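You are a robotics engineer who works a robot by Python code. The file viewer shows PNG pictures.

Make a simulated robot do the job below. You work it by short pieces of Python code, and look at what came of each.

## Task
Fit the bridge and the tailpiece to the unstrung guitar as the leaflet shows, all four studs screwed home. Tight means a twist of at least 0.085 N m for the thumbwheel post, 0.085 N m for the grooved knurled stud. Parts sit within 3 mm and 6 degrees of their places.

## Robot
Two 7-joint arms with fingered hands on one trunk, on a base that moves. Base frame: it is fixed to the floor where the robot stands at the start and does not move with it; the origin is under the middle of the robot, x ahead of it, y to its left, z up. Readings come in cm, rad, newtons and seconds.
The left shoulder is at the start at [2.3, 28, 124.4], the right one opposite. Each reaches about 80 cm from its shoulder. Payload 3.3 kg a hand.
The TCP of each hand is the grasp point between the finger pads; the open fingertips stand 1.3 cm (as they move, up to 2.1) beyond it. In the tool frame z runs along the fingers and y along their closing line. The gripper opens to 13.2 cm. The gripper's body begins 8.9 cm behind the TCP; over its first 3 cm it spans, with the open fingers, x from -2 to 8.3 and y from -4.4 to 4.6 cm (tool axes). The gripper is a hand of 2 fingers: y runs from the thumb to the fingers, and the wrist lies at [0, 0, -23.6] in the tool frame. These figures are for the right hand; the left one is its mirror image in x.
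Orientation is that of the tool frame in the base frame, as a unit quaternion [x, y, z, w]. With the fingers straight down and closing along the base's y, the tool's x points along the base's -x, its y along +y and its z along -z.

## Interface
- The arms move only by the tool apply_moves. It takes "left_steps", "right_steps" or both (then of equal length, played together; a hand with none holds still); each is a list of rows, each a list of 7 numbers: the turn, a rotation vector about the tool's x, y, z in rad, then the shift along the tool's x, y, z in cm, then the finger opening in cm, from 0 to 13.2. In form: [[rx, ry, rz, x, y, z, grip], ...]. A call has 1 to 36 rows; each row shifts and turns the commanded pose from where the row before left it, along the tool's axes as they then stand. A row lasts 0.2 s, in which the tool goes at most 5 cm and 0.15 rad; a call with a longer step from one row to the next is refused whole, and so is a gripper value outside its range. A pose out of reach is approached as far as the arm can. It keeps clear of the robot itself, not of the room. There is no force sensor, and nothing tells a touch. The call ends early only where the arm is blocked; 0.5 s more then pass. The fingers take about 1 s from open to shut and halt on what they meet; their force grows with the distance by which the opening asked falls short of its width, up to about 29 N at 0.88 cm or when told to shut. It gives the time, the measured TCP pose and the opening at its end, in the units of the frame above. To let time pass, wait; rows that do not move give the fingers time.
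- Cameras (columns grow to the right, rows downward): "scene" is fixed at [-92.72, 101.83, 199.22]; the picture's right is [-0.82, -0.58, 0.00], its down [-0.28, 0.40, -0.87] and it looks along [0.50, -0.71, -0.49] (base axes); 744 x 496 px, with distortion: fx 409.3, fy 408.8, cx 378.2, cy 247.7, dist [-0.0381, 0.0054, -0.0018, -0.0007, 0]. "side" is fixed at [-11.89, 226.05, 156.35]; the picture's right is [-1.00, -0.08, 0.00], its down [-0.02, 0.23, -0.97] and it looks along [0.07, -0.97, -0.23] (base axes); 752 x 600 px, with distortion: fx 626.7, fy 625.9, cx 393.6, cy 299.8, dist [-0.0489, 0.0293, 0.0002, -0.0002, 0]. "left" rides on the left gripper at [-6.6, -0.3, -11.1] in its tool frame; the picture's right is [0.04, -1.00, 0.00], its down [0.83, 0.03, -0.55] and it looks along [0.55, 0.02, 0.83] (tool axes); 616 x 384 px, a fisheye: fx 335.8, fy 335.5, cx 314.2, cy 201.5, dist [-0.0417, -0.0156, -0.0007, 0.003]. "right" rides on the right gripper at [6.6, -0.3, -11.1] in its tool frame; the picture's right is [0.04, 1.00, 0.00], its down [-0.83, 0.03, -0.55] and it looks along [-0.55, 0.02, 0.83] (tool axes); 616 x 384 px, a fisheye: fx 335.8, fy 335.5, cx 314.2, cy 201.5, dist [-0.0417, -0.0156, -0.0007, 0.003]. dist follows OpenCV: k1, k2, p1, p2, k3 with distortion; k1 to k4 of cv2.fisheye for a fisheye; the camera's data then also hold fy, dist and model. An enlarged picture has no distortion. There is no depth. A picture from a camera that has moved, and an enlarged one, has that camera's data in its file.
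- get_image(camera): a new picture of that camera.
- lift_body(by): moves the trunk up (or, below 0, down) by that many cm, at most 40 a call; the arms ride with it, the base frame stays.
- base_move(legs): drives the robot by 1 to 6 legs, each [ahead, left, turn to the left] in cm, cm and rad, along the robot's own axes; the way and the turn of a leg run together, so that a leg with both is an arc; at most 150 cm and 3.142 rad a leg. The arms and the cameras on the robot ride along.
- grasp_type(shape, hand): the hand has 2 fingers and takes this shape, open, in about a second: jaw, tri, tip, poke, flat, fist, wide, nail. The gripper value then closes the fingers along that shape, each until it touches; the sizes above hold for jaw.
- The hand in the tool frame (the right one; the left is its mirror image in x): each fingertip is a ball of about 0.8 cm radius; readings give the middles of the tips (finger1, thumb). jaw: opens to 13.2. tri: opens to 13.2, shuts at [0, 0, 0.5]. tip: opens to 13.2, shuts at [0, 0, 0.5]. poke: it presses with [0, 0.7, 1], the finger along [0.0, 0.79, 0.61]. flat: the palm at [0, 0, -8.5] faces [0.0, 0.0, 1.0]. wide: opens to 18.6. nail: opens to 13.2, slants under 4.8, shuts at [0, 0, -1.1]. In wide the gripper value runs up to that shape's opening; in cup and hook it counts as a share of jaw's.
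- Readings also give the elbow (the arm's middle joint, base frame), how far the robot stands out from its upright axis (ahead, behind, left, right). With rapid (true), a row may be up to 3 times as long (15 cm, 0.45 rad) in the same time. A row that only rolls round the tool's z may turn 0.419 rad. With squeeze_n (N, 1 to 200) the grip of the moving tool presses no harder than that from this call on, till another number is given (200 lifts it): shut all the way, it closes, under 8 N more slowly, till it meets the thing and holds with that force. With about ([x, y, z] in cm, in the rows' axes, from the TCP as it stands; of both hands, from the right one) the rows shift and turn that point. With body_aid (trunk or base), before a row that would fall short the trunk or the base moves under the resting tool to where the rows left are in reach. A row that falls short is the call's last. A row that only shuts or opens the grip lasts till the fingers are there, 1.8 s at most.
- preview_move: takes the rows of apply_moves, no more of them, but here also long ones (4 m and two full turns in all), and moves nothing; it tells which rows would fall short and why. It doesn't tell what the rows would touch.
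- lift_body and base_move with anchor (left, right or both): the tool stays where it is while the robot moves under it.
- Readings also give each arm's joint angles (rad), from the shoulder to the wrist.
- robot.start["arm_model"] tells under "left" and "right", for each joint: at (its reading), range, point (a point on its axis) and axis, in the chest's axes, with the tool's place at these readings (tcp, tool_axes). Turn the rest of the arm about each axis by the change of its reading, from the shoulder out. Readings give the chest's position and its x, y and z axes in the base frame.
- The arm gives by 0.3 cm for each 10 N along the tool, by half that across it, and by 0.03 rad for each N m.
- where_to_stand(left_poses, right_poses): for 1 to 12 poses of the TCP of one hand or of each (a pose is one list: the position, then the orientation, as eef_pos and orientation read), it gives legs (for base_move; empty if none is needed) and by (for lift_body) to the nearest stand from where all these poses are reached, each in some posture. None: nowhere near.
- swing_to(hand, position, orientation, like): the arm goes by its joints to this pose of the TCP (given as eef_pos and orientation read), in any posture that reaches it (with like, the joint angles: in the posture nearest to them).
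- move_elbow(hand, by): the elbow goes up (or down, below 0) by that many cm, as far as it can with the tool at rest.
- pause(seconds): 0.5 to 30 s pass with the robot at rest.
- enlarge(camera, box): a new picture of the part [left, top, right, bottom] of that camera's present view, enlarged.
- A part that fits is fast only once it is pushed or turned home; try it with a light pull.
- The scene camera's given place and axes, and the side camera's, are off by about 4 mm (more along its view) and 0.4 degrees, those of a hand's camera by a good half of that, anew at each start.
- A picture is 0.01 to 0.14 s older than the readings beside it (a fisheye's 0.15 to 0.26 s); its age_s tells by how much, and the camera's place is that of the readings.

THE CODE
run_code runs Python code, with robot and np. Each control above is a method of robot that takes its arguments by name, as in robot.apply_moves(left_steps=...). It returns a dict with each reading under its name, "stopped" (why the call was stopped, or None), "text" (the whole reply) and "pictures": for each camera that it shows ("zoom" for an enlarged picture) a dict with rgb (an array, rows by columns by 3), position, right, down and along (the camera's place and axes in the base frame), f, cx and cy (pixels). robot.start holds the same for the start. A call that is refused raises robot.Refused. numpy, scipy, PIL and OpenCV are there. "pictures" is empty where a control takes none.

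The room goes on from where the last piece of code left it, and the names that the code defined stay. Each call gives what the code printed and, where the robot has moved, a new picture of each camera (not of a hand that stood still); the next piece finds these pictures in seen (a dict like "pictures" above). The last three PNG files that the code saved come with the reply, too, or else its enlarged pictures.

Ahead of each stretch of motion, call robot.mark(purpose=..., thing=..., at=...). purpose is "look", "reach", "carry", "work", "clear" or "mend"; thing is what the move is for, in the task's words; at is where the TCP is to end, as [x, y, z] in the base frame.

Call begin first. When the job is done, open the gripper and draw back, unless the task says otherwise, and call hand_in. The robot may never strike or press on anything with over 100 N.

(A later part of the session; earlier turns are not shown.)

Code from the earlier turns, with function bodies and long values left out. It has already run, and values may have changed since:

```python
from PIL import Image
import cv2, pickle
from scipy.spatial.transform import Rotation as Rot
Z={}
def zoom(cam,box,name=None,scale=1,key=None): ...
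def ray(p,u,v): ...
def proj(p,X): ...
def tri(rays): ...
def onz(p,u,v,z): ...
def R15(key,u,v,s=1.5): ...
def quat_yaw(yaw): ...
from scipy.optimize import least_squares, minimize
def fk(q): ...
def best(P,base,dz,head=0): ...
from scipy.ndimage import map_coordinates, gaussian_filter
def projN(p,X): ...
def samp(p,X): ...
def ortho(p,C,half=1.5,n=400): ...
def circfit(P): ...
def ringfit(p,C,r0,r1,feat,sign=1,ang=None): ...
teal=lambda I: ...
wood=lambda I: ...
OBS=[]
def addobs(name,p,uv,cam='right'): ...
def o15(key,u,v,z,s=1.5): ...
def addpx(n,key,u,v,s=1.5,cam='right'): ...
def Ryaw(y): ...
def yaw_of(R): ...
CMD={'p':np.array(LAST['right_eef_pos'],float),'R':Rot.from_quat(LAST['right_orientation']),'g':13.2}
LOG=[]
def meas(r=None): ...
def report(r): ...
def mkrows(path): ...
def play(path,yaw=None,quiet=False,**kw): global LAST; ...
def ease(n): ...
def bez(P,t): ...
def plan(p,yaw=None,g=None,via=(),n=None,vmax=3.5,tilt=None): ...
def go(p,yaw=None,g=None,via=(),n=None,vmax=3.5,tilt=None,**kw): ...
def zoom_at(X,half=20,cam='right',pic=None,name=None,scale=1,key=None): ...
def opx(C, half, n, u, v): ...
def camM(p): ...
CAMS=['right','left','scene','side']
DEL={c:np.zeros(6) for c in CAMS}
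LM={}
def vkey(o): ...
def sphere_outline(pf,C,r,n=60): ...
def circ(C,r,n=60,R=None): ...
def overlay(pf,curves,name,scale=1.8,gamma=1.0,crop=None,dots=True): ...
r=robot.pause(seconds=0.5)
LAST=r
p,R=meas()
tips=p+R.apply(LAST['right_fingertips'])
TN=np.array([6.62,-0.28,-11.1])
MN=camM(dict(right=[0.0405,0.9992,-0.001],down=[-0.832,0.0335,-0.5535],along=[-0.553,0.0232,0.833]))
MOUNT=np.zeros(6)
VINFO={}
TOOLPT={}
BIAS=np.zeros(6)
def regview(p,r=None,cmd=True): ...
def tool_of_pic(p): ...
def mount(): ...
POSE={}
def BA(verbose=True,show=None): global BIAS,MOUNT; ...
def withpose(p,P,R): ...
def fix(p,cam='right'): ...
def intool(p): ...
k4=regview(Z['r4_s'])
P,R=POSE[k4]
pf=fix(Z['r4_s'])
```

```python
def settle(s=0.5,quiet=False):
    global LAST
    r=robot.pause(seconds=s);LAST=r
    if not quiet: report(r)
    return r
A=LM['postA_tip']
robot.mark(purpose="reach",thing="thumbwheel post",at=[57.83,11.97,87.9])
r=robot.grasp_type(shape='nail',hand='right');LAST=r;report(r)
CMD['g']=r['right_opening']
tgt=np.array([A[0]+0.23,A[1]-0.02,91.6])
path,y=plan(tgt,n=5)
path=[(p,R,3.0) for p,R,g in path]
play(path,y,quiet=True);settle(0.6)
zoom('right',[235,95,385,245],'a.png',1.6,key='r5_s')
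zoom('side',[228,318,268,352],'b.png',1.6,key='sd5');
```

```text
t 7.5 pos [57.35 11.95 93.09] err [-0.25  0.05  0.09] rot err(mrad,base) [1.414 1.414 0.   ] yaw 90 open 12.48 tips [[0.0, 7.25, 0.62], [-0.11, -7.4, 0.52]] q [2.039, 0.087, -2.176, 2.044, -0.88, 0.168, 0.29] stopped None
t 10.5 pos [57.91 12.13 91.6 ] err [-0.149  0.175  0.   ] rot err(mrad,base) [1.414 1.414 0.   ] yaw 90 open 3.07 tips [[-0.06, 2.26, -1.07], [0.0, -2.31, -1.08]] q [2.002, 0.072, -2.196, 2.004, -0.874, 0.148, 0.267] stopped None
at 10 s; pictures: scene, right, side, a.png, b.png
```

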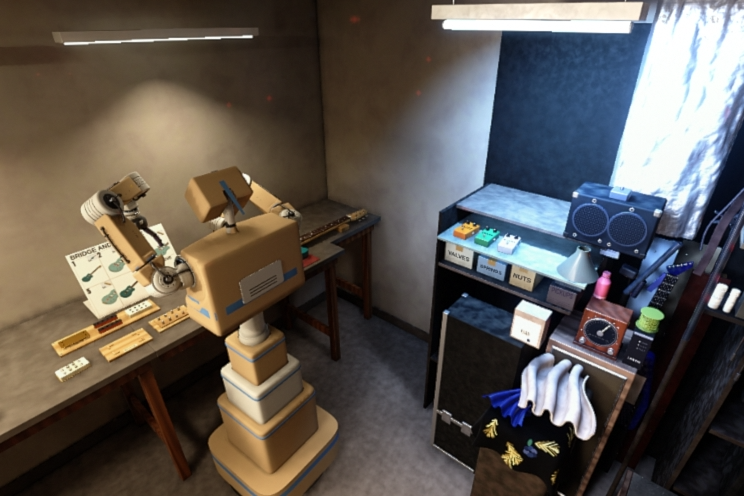

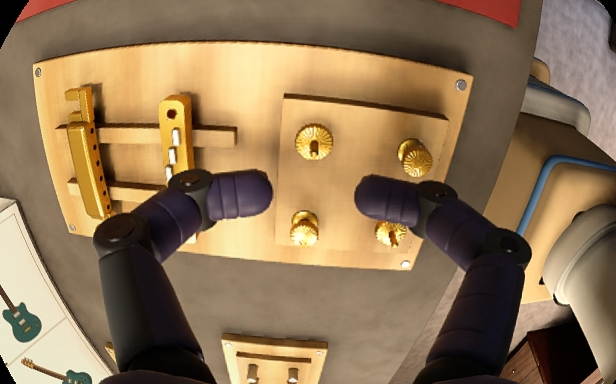

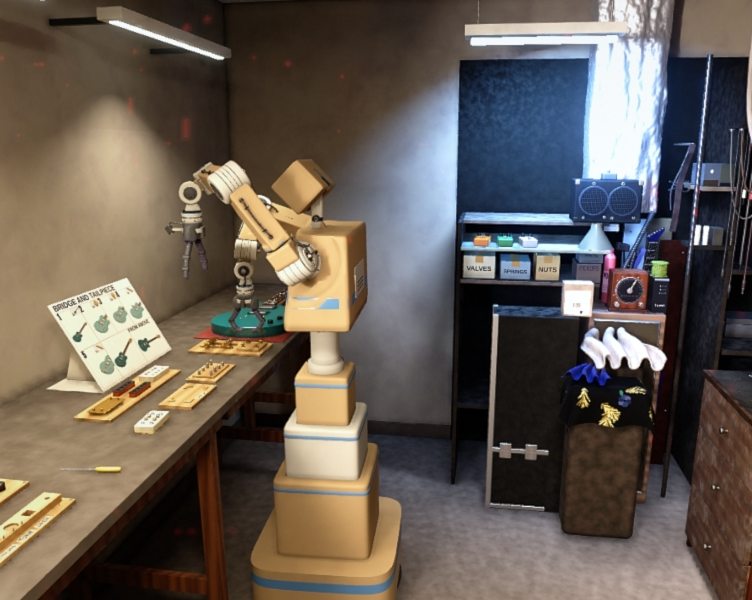

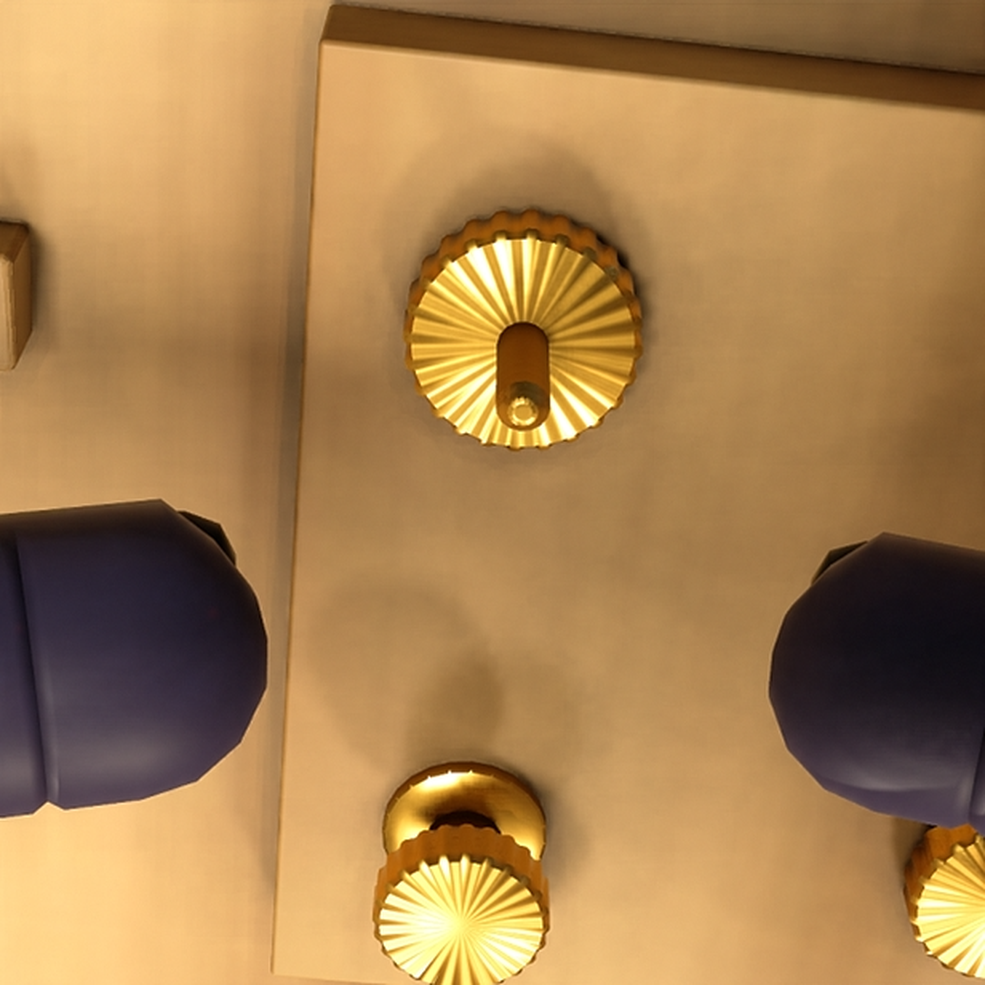

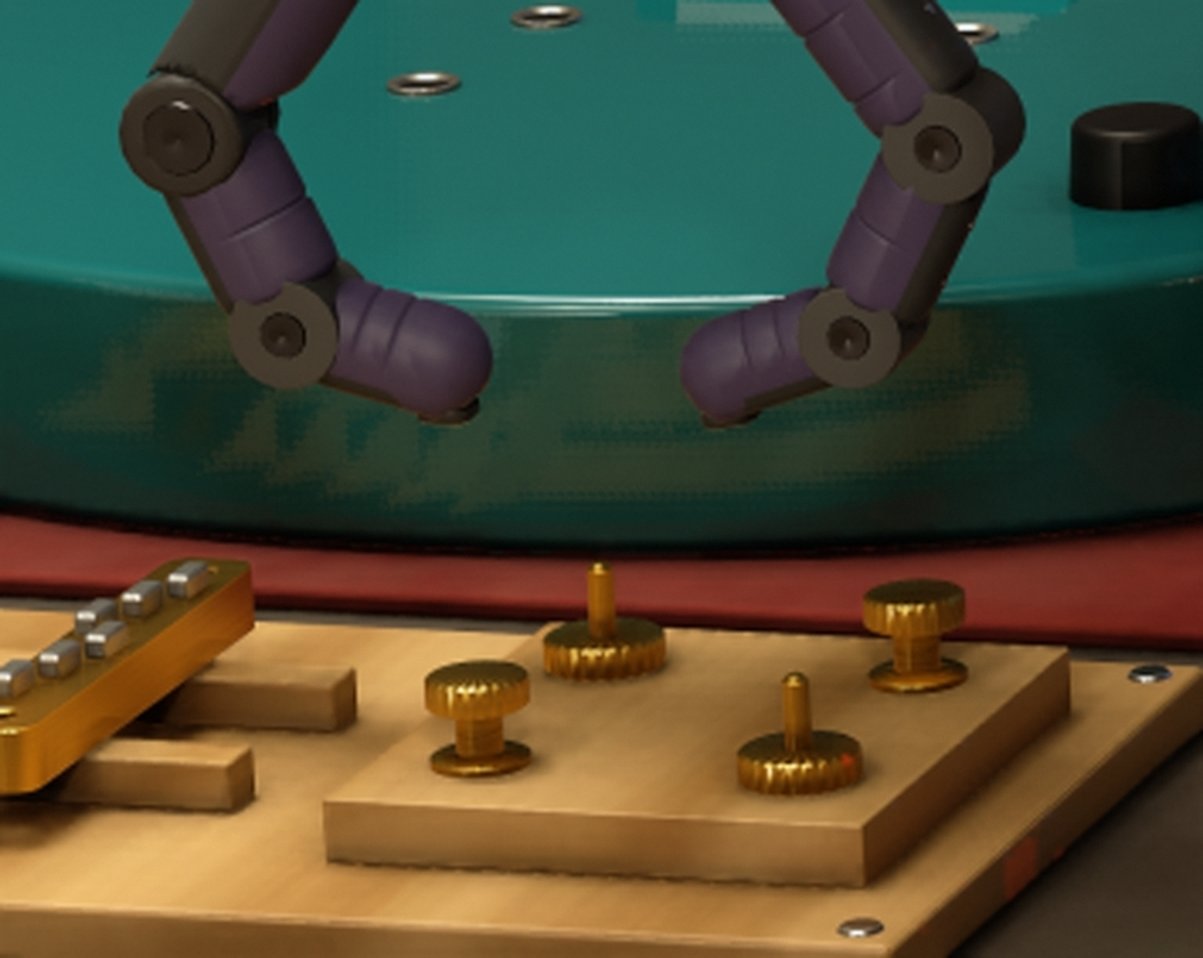

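```python
k5=regview(Z['r5_s'])
for n,uv in dict(postA_tip=(524,411),studA_top=(460,928),blk_c4=(321,41),blk_c2=(273,972)).items(): addpx(n,'r5_s',*uv,1.6)
def scr_obs(pic,names=('scr1','scr2','scr3','scr4'),tag='x'):
    ims=[]
    for n in names:
        p=zoom_at(LM[n],30,pic=pic,key=tag+n); ims.append(ortho(fix(p),LM[n],0.75,300))
    return np.hstack(ims)
pr=robot.get_image(camera='right')['pictures']['right']
BA(show=['postA_tip'])
Image.fromarray(scr_obs(pr,tag='r5_')).save('a.png')
# pickup
for n,a,b,c in [('cover near-x top',(72,305),(80,302),(975,66)),('ring near-x top',(108,224),(103,238),(1003,80))]:
    rs=[]
    for key,uv,cam in [('r0',a,'right'),('r2_h',b,'right'),('sd0',c,'side')]:
        rs.append(ray(fix(Z[key],cam),(uv[0]+.5)/1.5-.5,(uv[1]+.5)/1.5-.5))
    print(n,*tri(rs))
P,R=POSE[k5];print(R.T@(LM['postA_tip']-P))
tips=P+np.array(LAST['right_fingertips'])@R.T
pf=fix(Z['r5_s']);overlay(pf,[sphere_outline(pf,tips[0],0.8),sphere_outline(pf,tips[1],0.88),circ(LM['postA_tip']-[0,0,1.1],0.9),circ(LM['postA_tip']-[0,0,1.6],0.9)],'b.png',1.6,0.6);
```

```text
postA_tip [57.835 11.996 89.609] [0.047 0.042 0.068] maxres 0.033 7
mount [-0.042  0.071 -0.267] [ 0.145 -2.469  4.507] sd [0.046 0.051 0.062] [1.628 1.796 1.771] bias [-0.19   0.069  0.013] [ 0.757  0.448 -0.714] cost 34.7 79
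 view [57.399 11.925 92.975] -cmd [-0.201  0.025 -0.025] [-0.374  1.531 -1.599]
 view [57.372 11.944 93.003] -cmd [-0.228  0.044  0.003] [ 1.089  0.563 -0.613]
 view [57.88  12.123 91.666] -cmd [-0.179  0.168  0.066] [ 2.339 -0.291 -0.65 ]
cover near-x top [ 59.851 -17.968  91.588] [0.065, 0.072, 0.069]
ring near-x top [ 58.811 -17.49   91.152] [0.037, 0.177, 0.157]
[0.131 0.045 2.056]
at 10 s; pictures: a.png, b.png
```

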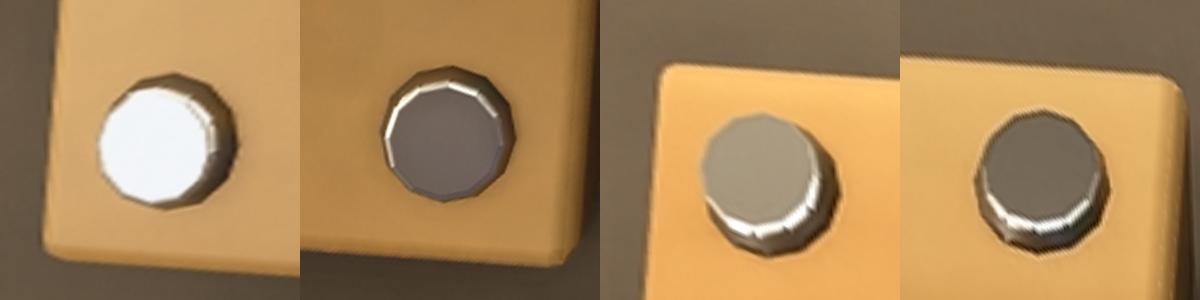

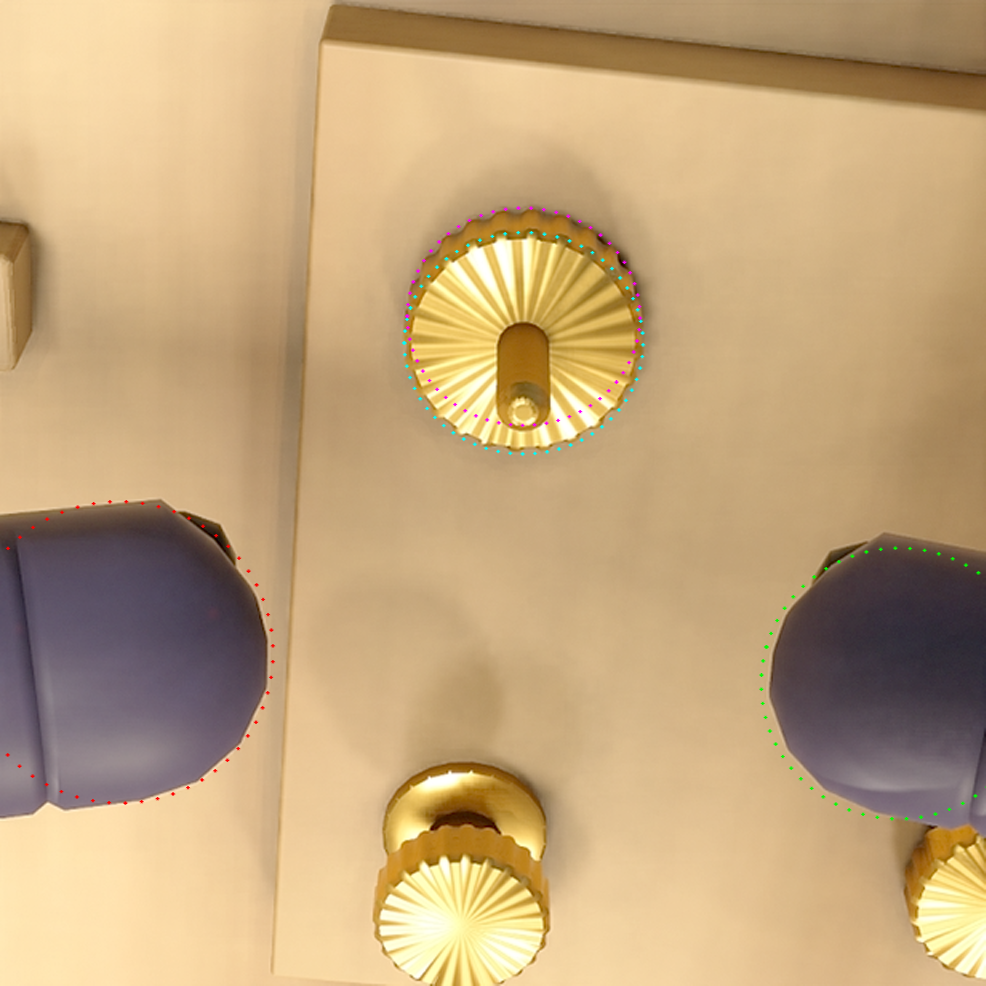

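```python
from scipy.ndimage import label
def discfit(pf,C,half=0.6,n=240,thr=22):
    C=np.array(C,float)
    for it in range(2):
        im=gaussian_filter(ortho(pf,C,half,n).astype(float),(1.5,1.5,0))
        c0=np.median(im[n//2-12:n//2+12,n//2-12:n//2+12].reshape(-1,3),0)
        m=np.linalg.norm(im-c0,axis=2)<thr
        m=cv2.morphologyEx(m.astype(np.uint8),cv2.MORPH_OPEN,cv2.getStructuringElement(cv2.MORPH_ELLIPSE,(21,21)))>0
        L,_=label(m);l=L[n//2,n//2]
        if l==0: return None,0
        v,u=np.nonzero(L==l);C=opx(C,half,n,u.mean(),v.mean());r=np.sqrt(len(u)/np.pi)*2*half/(n-1)
    return C,r
def inview(pic,X,m=12):
    u,v=proj(pic,X);H,W=pic['rgb'].shape[:2]
    c=np.array(X)-pic['position'];ang=np.degrees(np.arccos(c@pic['along']/np.linalg.norm(c)))
    return m<u<W-m and m<v<H-m and ang<58
def obs_screws(names=('scr1','scr2','scr3','scr4'),pr=None,pose=None):
    pr=pr or robot.get_image(camera='right')['pictures']['right']
    regview(pr);pose=pose or guess()
    for n in names:
        if not inview(pr,LM[n]): continue
        p=zoom_at(LM[n],30,pic=withpose(pr,*pose));pf=withpose(p,*pose)
        C,r=discfit(pf,LM[n])
        ok=C is not None and 0.2<r<0.31 and np.linalg.norm(C-LM[n])<0.35
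        print(n,None if C is None else C-LM[n],round(r,3),ok)
        if ok: addobs(n,p,projN(pf,C))
    return vkey((None,'right',pr))
def guess():
    return CMD['p']+BIAS[:3],(Rot.from_rotvec(BIAS[3:])*CMD['R']).as_matrix()
k=obs_screws(pr=pr,pose=POSE[k5]);BA(show=['postA_tip'])
P,R=POSE[k5];d=R.T@(LM['postA_tip']-P);print(d)
tgt=CMD['p']+(LM['postA_tip']-P);tgt[2]=88.6
path,y=plan(tgt,n=7)
path=[(p,R,g) for (p,R,_),g in zip(path,[2.4,1.9,1.5,1.3,1.3,1.3,1.3])]
play(path,y,quiet=True);settle(0.6)
k6=obs_screws();BA(show=['postA_tip'])
P,R=POSE[k6];print('post in tool',R.T@(LM['postA_tip']-P),P)
zoom('right',[260,125,370,235],key='r6_s')
tips=P+np.array(LAST['right_fingertips'])@R.T
pf=fix(Z['r6_s']);overlay(pf,[sphere_outline(pf,tips[0],0.8),sphere_outline(pf,tips[1],0.88),circ(LM['postA_tip']-[0,0,1.1],0.9),LM['postA_tip']],'a.png',1.6,0.6);
zoom('side',[232,330,264,355],'b.png',1.6,key='sd6');
```

```text
scr1 [ 0.018 -0.021  0.   ] 0.257 True
scr2 [0.033 0.026 0.   ] 0.268 True
scr3 [-0.096 -0.041  0.   ] 0.27 True
scr4 [-0.092  0.044  0.   ] 0.264 True
postA_tip [57.827 12.    89.599] [0.047 0.042 0.068] maxres 0.031 7
mount [-0.039  0.082 -0.284] [ 0.421 -2.118  4.633] sd [0.045 0.05  0.061] [1.558 1.717 1.75 ] bias [-0.192  0.069  0.015] [ 0.737  0.426 -0.761] cost 36.5 83
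 view [57.401 11.935 92.956] -cmd [-0.199  0.035 -0.044] [-0.154  2.061 -1.483]
 view [57.371 11.948 92.997] -cmd [-0.229  0.048 -0.003] [ 1.122  0.522 -0.684]
 view [57.875 12.103 91.703] -cmd [-0.184  0.148  0.103] [ 1.993 -0.851 -0.877]
[0.108 0.05  2.104]
t 12.7 pos [57.84 11.96 88.74] err [-0.171  0.108  0.14 ] rot err(mrad,base) [1.414 1.414 0.   ] yaw 90 open 1.27 tips [[-0.03, 1.45, -1.07], [0.0, -1.59, -1.04]] q [1.929, 0.045, -2.255, 1.969, -0.834, 0.082, 0.246] stopped None
scr1 [ 0.091 -0.198  0.   ] 0.259 True
scr2 [ 0.091 -0.054  0.   ] 0.268 True
scr3 [-0.227 -0.202  0.   ] 0.268 True
postA_tip [57.831 12.008 89.608] [0.046 0.04  0.066] maxres 0.031 7
mount [-0.033  0.091 -0.288] [ 0.555 -2.313  4.577] sd [0.045 0.049 0.061] [1.526 1.692 1.731] bias [-0.182  0.084  0.057] [ 0.638  0.377 -0.707] cost 39.8 86
 view [57.411 11.945 92.962] -cmd [-0.189  0.045 -0.038] [-0.201  2.105 -1.541]
 view [57.381 11.956 93.007] -cmd [-0.219  0.056  0.007] [ 1.02   0.451 -0.742]
 view [57.886 12.114 91.708] -cmd [-0.174  0.159  0.108] [ 1.926 -0.806 -0.937]
 view [57.828 11.952 88.774] -cmd [-0.183  0.1    0.174] [ 0.464  0.18  -0.318]
post in tool [-0.057 -0.003 -0.834] [57.828 11.952 88.774]
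at 13 s; pictures: scene, right, side, a.png, b.png
```

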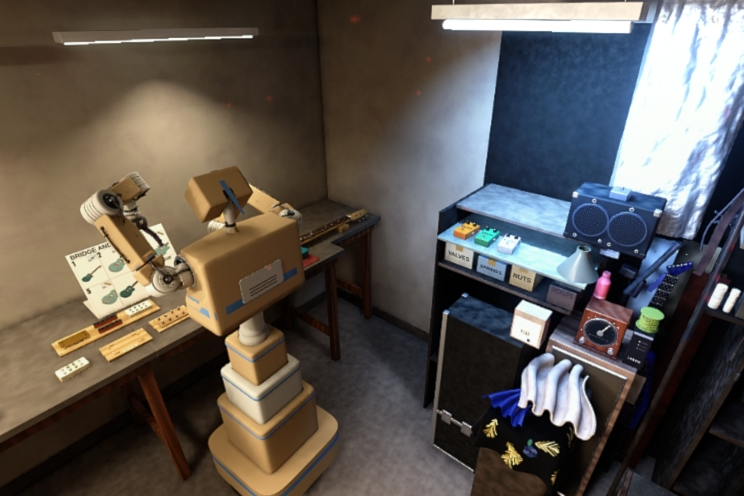

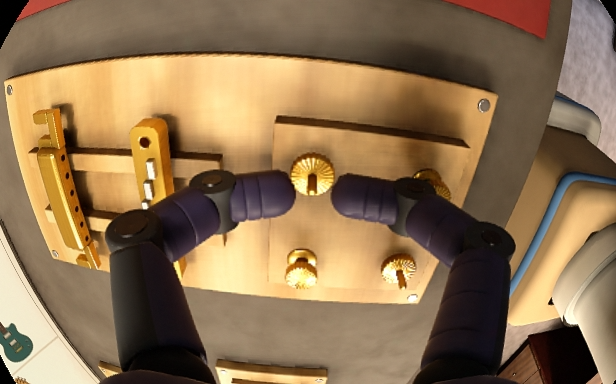

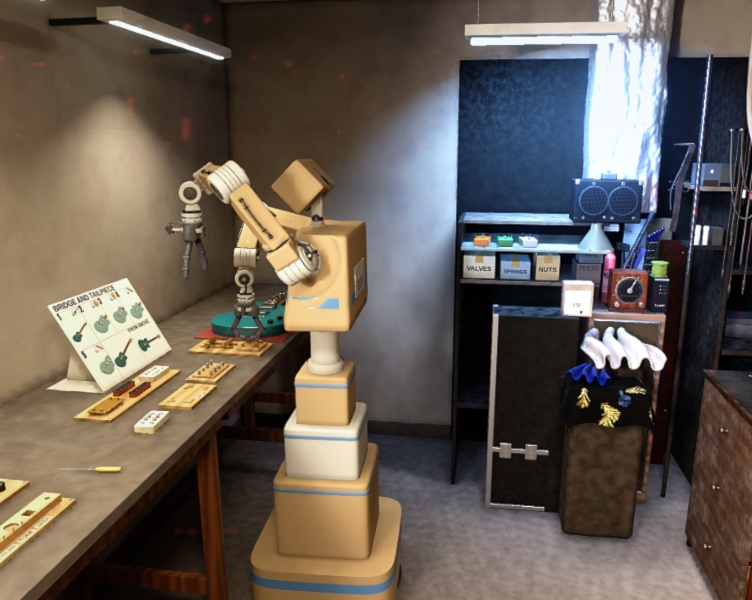

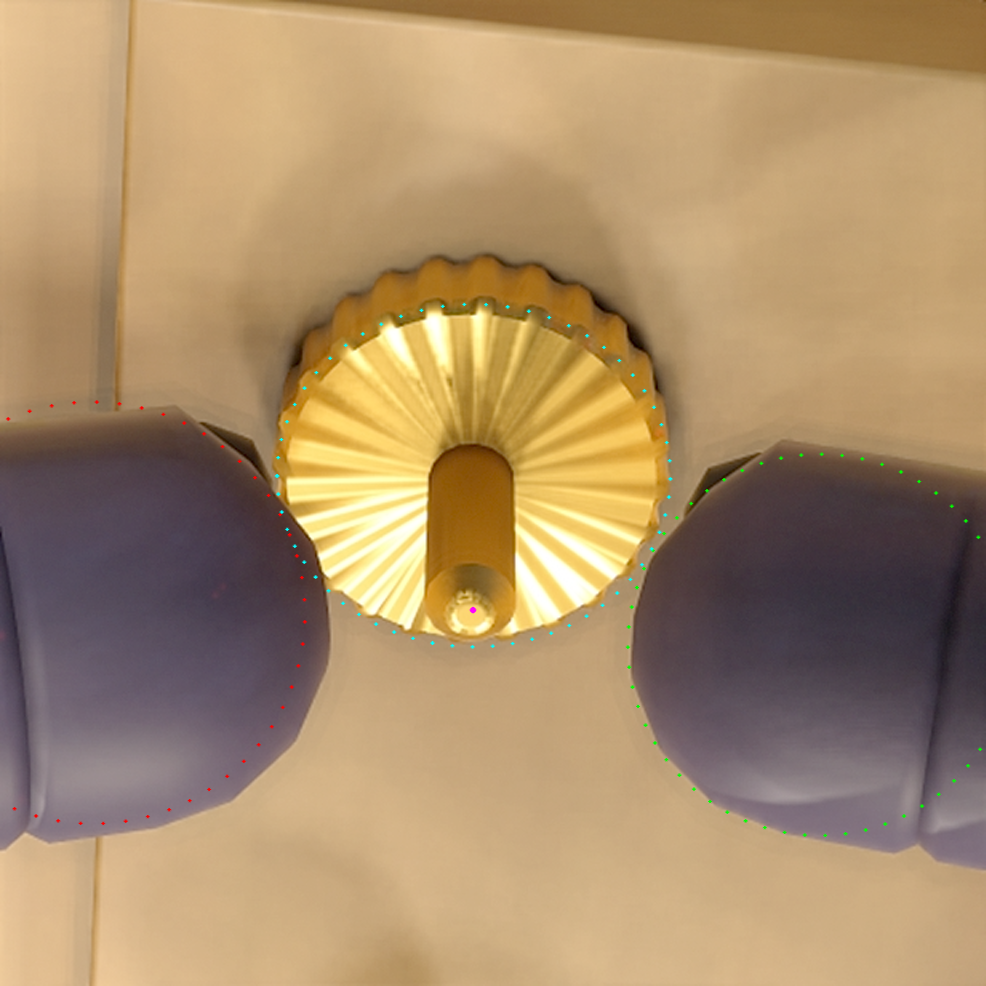

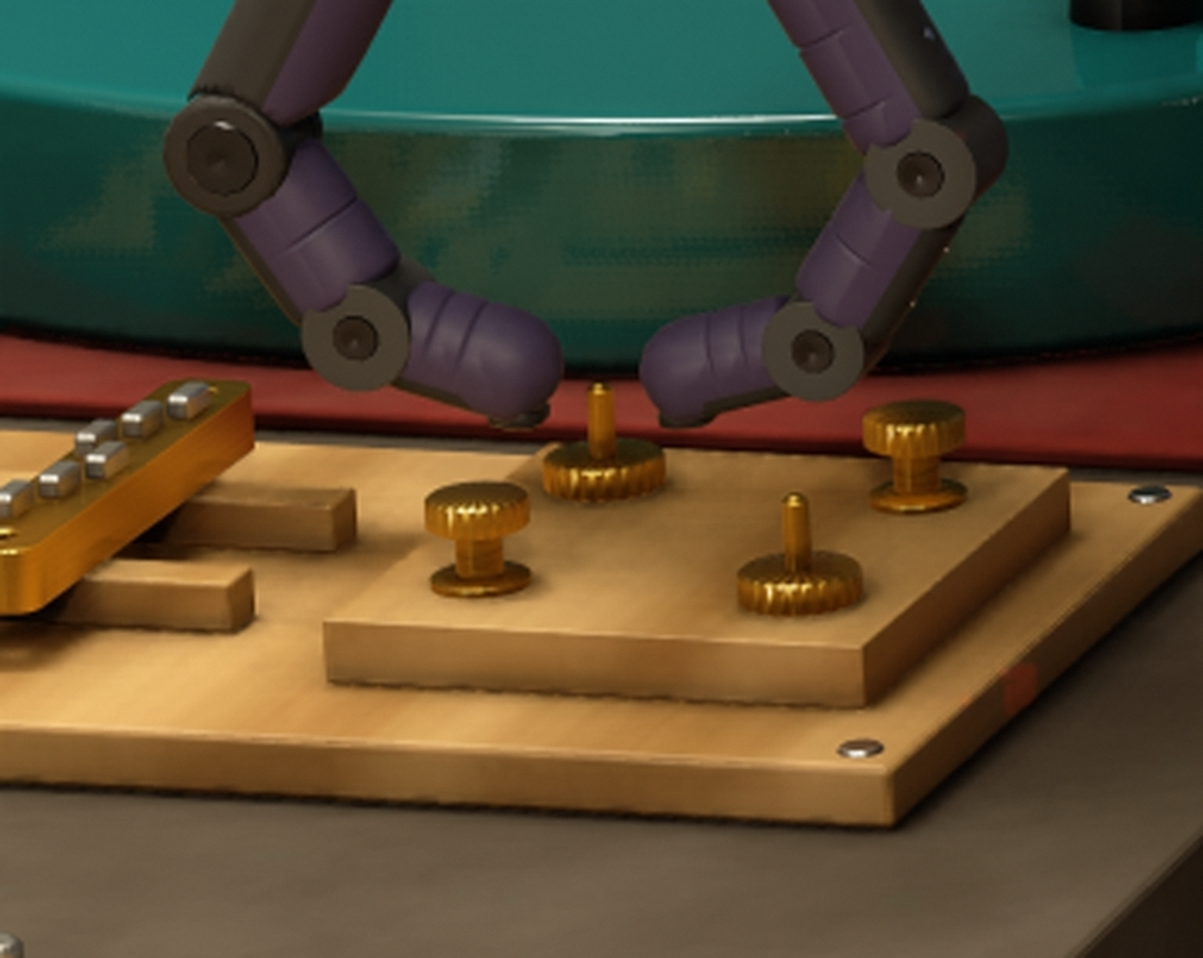

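```python
tgt=CMD['p']+np.array([0.0,0.05,-0.52])
path,y=plan(tgt,n=3)
path=[(p,R,0.8) for p,R,_ in path]
path+=[(path[-1][0],path[-1][1],0.8),(path[-1][0],path[-1][1],0.0)]
play(path,y,quiet=True,squeeze_n=8);settle(0.6)
k7=obs_screws();BA(show=['postA_tip'])
P,R=POSE[k7];print('post in tool',R.T@(LM['postA_tip']-P),P)
zoom('right',[260,125,370,235],key='r7_s')
pf=fix(Z['r7_s']);overlay(pf,[circ(LM['postA_tip']-[0,0,1.1],0.9),LM['postA_tip']],'a.png',1.6,0.6);
zoom('side',[232,330,264,355],'b.png',1.6,key='sd7');
```

```text
t 15.3 pos [57.79 12.04 88.06] err [-0.221  0.138 -0.02 ] rot err(mrad,base) [1.414 1.414 0.   ] yaw 90 open 0.11 tips [[0.08, 0.82, -1.14], [0.0, -0.81, -1.21]] q [1.911, 0.04, -2.264, 1.955, -0.831, 0.07, 0.241] stopped None
scr1 [-0.028 -0.015  0.   ] 0.26 True
scr2 [-0.037 -0.017  0.   ] 0.275 True
scr3 [-0.047 -0.037  0.   ] 0.269 True
postA_tip [57.824 12.019 89.61 ] [0.045 0.04  0.066] maxres 0.031 7
mount [-0.03   0.095 -0.29 ] [ 0.586 -2.289  4.5  ] sd [0.044 0.049 0.061] [1.507 1.676 1.719] bias [-0.179  0.102  0.055] [ 0.916  0.415 -0.741] cost 42.7 89
 view [57.38  11.968 93.009] -cmd [-0.22   0.068  0.009] [ 1.135  0.502 -0.772]
 view [57.884 12.128 91.708] -cmd [-0.175  0.173  0.108] [ 2.039 -0.626 -0.975]
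 view [57.826 11.966 88.774] -cmd [-0.185  0.114  0.174] [ 0.56   0.372 -0.362]
 view [57.851 12.023 88.127] -cmd [-0.16   0.121  0.047] [ 1.843  0.028 -0.763]
post in tool [ 0.001  0.027 -1.483] [57.851 12.023 88.127]
at 15 s; pictures: scene, right, side, a.png, b.png
```

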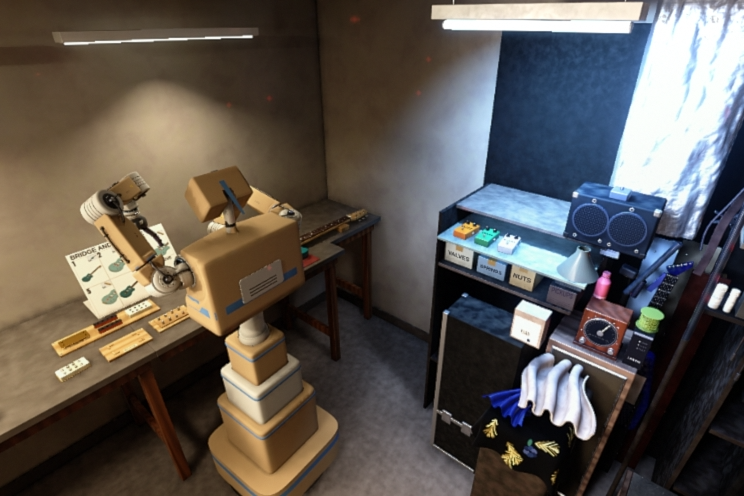

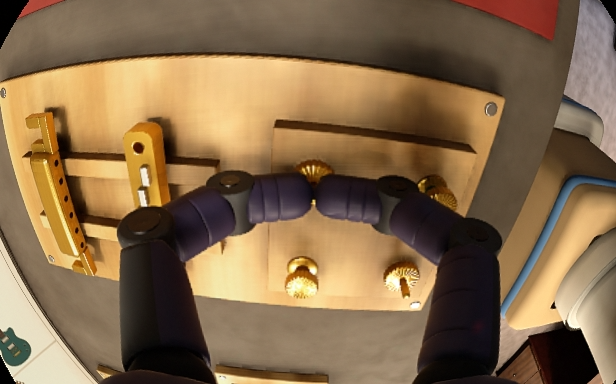

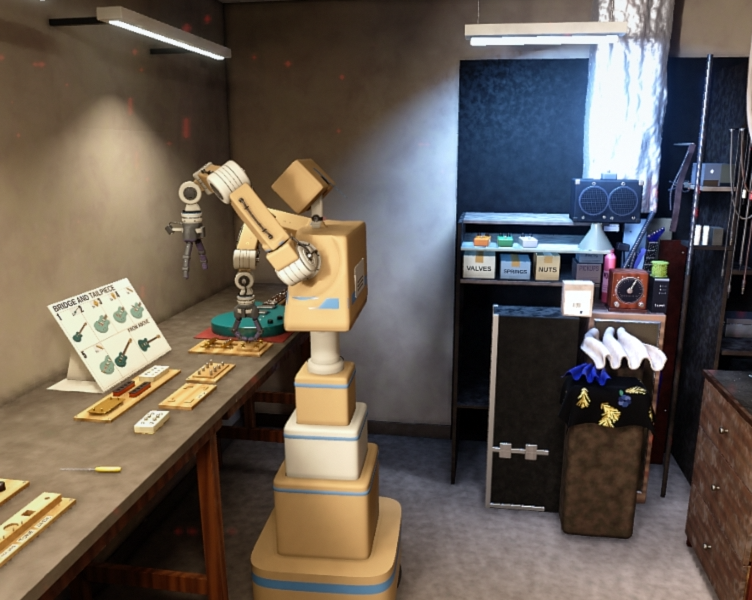

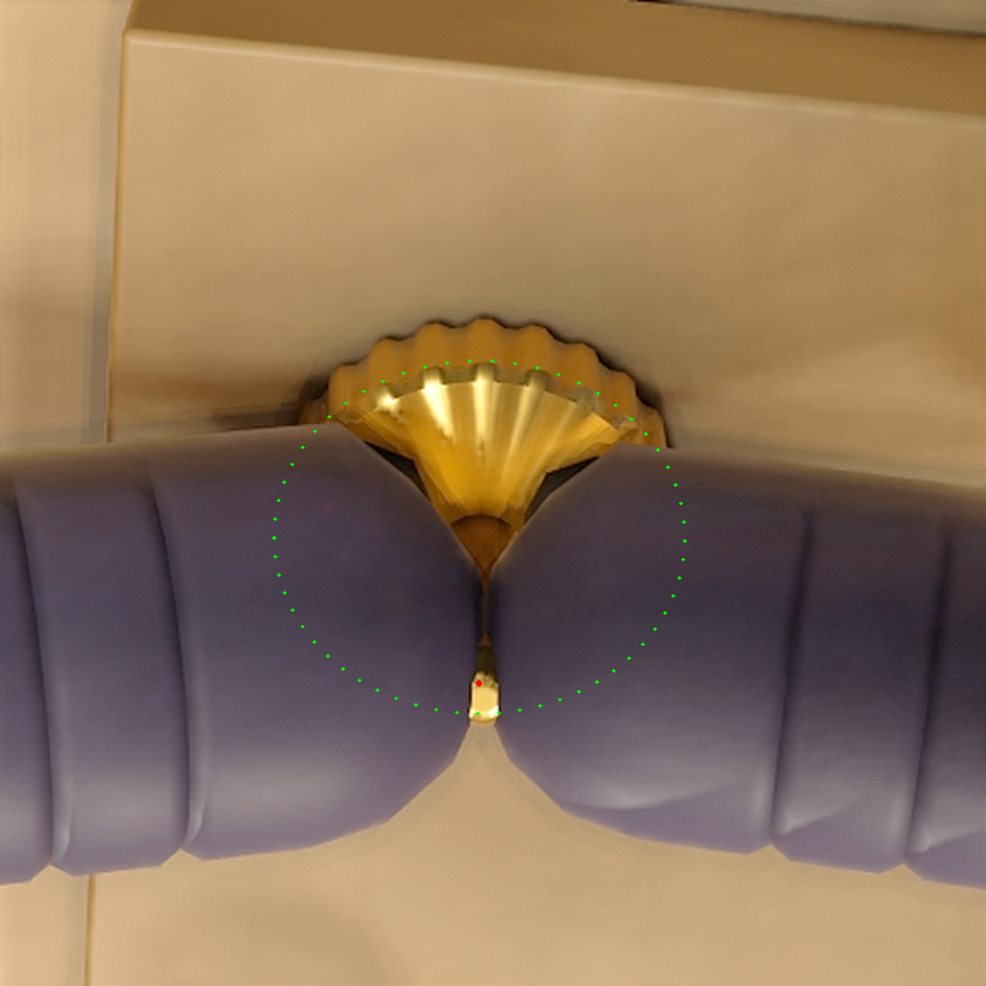

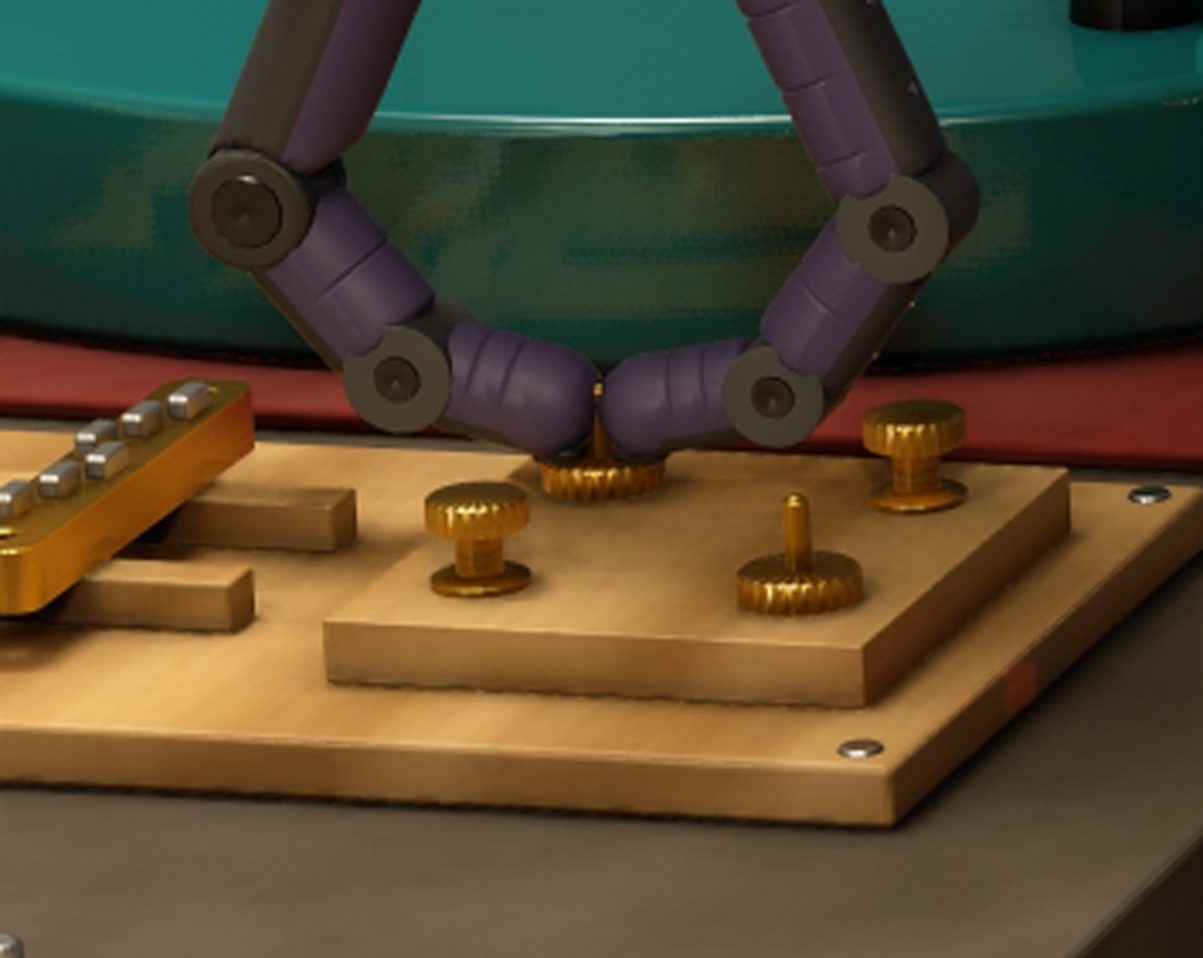

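```python
robot.mark(purpose="carry",thing="thumbwheel post",at=[67.1,-15.2,91.8])
go(CMD['p']+[0,0,0.6],n=2,quiet=True);settle(0.6)
zoom('right',[260,125,370,235],'a.png',1.6,key='r8_s')
zoom('side',[232,330,264,355],'b.png',1.6,key='sd8');
```

```text
t 16.6 pos [57.84 12.06 88.69] err [-0.171  0.158  0.01 ] rot err(mrad,base) [1.414 1.414 0.   ] yaw 90 open 0.11 tips [[0.08, 0.82, -1.14], [0.0, -0.81, -1.21]] q [1.927, 0.045, -2.253, 1.963, -0.836, 0.084, 0.244] stopped None
at 17 s; pictures: scene, right, side, a.png, b.png
```

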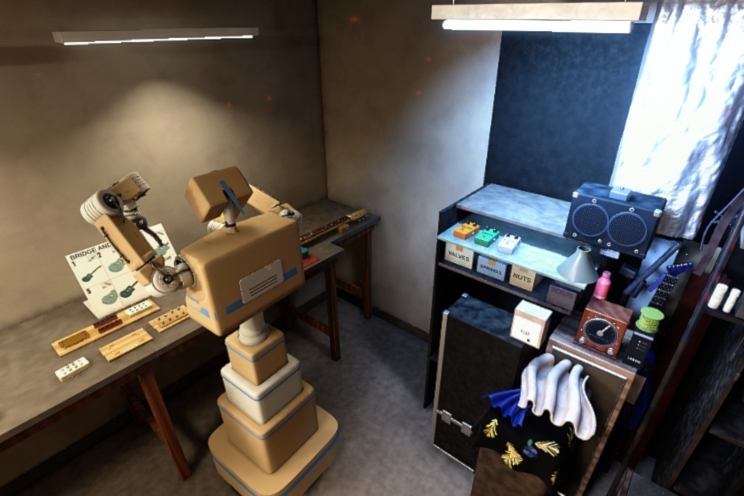

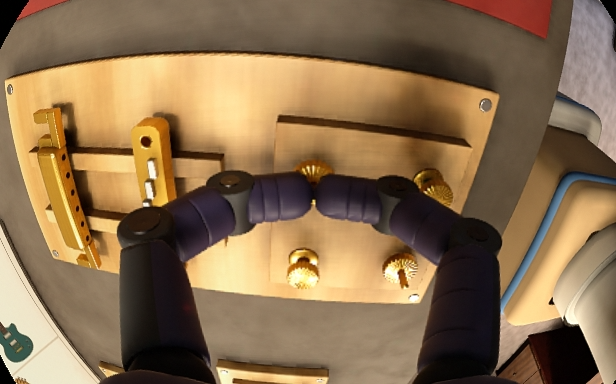

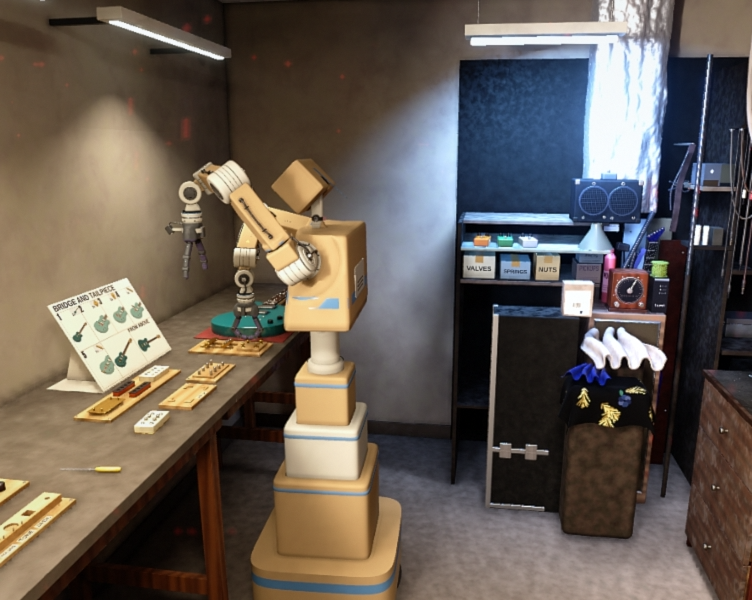

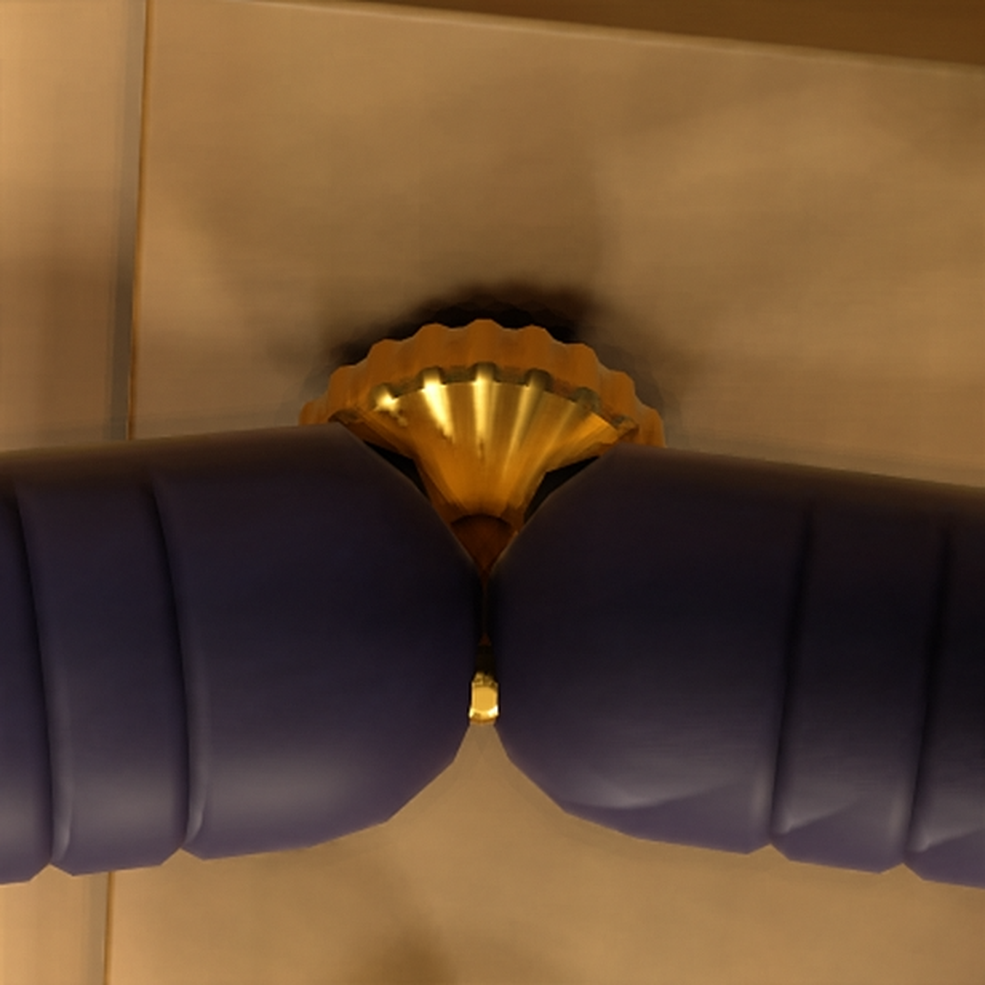

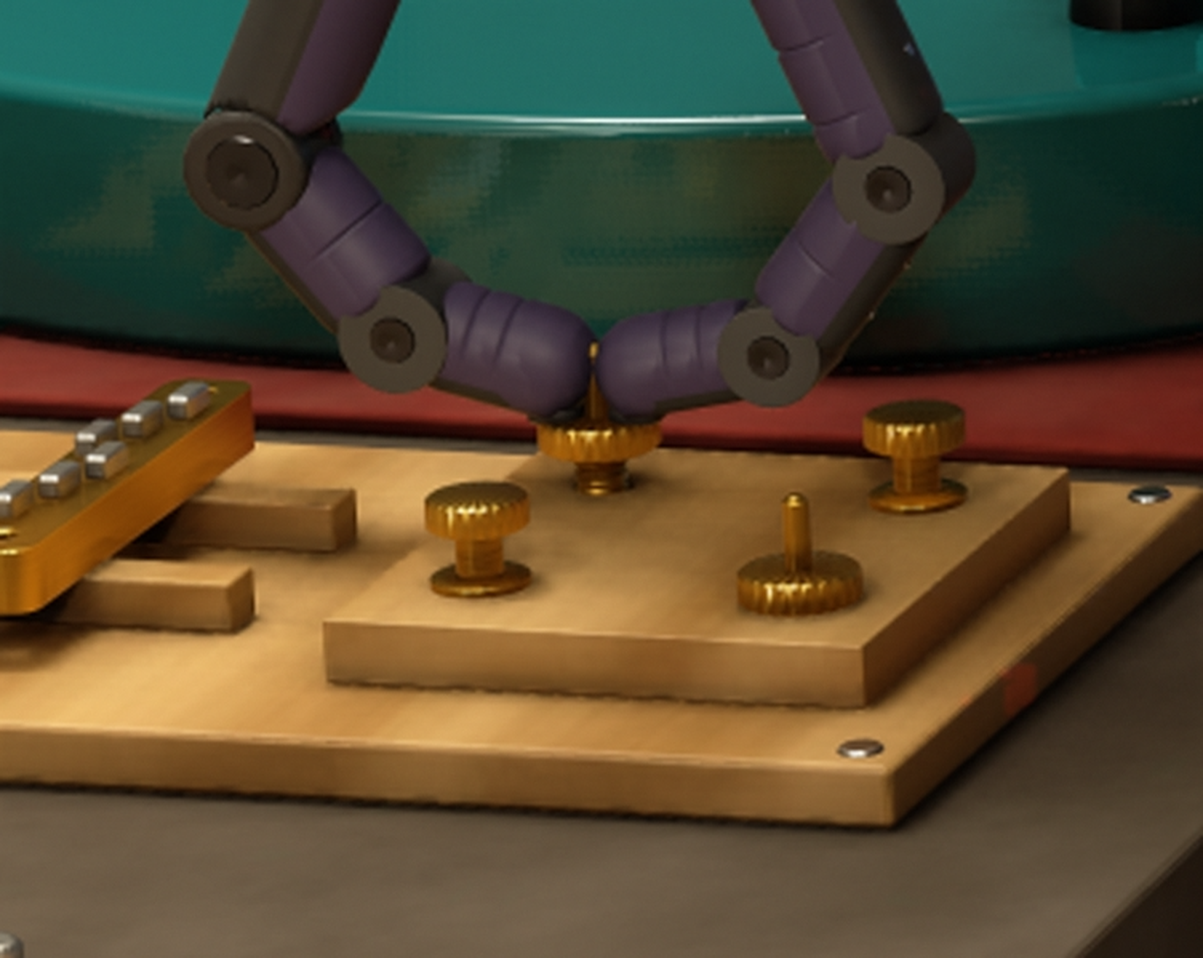

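```python
def plan2(p,yaw,g=None,up=1.4,zc=99,nup=2,vmax=3.5):
    # straight lift, then an arc
    g=CMD['g'] if g is None else g
    save=dict(CMD);path=[]
    for i in range(nup): path.append((save['p']+[0,0,up*(i+1)/nup],save['R'],save['g']))
    if nup: CMD['p']=path[-1][0]
    a=CMD['p'].copy();a[2]=zc;b=np.array(p,float);b[2]=zc
    p2,y=plan(p,yaw,g,via=[a,b],vmax=vmax);CMD.update(save)
    return path+p2,y
H=LM['h_bf']
path,y=plan2(H+[0,0,3.3]-BIAS[:3],205,zc=100)
print(len(path),np.array([x[0] for x in path]),robot.preview_move(right_steps=mkrows(path))['text'])
play(path,y,quiet=True);settle(0.6)
zoom('right',[260,100,370,235],'a.png',1.6,key='r9_s')
zoom_at(H+[0,0,2],16,'side',name='b.png',scale=1.6,key='sd9');
```

```text
18 [[ 58.011  11.902  89.38 ]
 [ 58.011  11.902  90.08 ]
 [ 58.065  11.745  91.347]
 [ 58.253  11.194  92.673]
 [ 58.606  10.162  93.976]
 [ 59.136   8.611  95.181]
 [ 59.838   6.558  96.228]
 [ 60.687   4.073  97.069]
 [ 61.644   1.273  97.673]
 [ 62.658  -1.694  98.023]
 [ 63.672  -4.661  98.118]
 [ 64.629  -7.461  97.972]
 [ 65.478  -9.946  97.61 ]
 [ 66.18  -11.999  97.069]
 [ 66.71  -13.55   96.395]
 [ 67.063 -14.582  95.638]
 [ 67.251 -15.132  94.855]
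 [ 67.305 -15.29   94.102]] every row is in reach
right fingertips at the last pose, as now bent (base frame): [[67.5, -15.9, 95.5], [66.9, -14.5, 95.5]]
t 22.0 pos [ 67.18 -15.11  94.22] err [-0.125  0.18   0.118] rot err(mrad,base) [-1.52  -2.386  1.223] yaw 205 open 0.11 tips [[0.0, 0.67, -1.11], [0.0, -0.81, -1.21]] q [2.019, 0.777, -2.299, 1.642, -1.134, 0.271, -2.78] stopped None
at 22 s; pictures: scene, right, side, a.png, b.png
```

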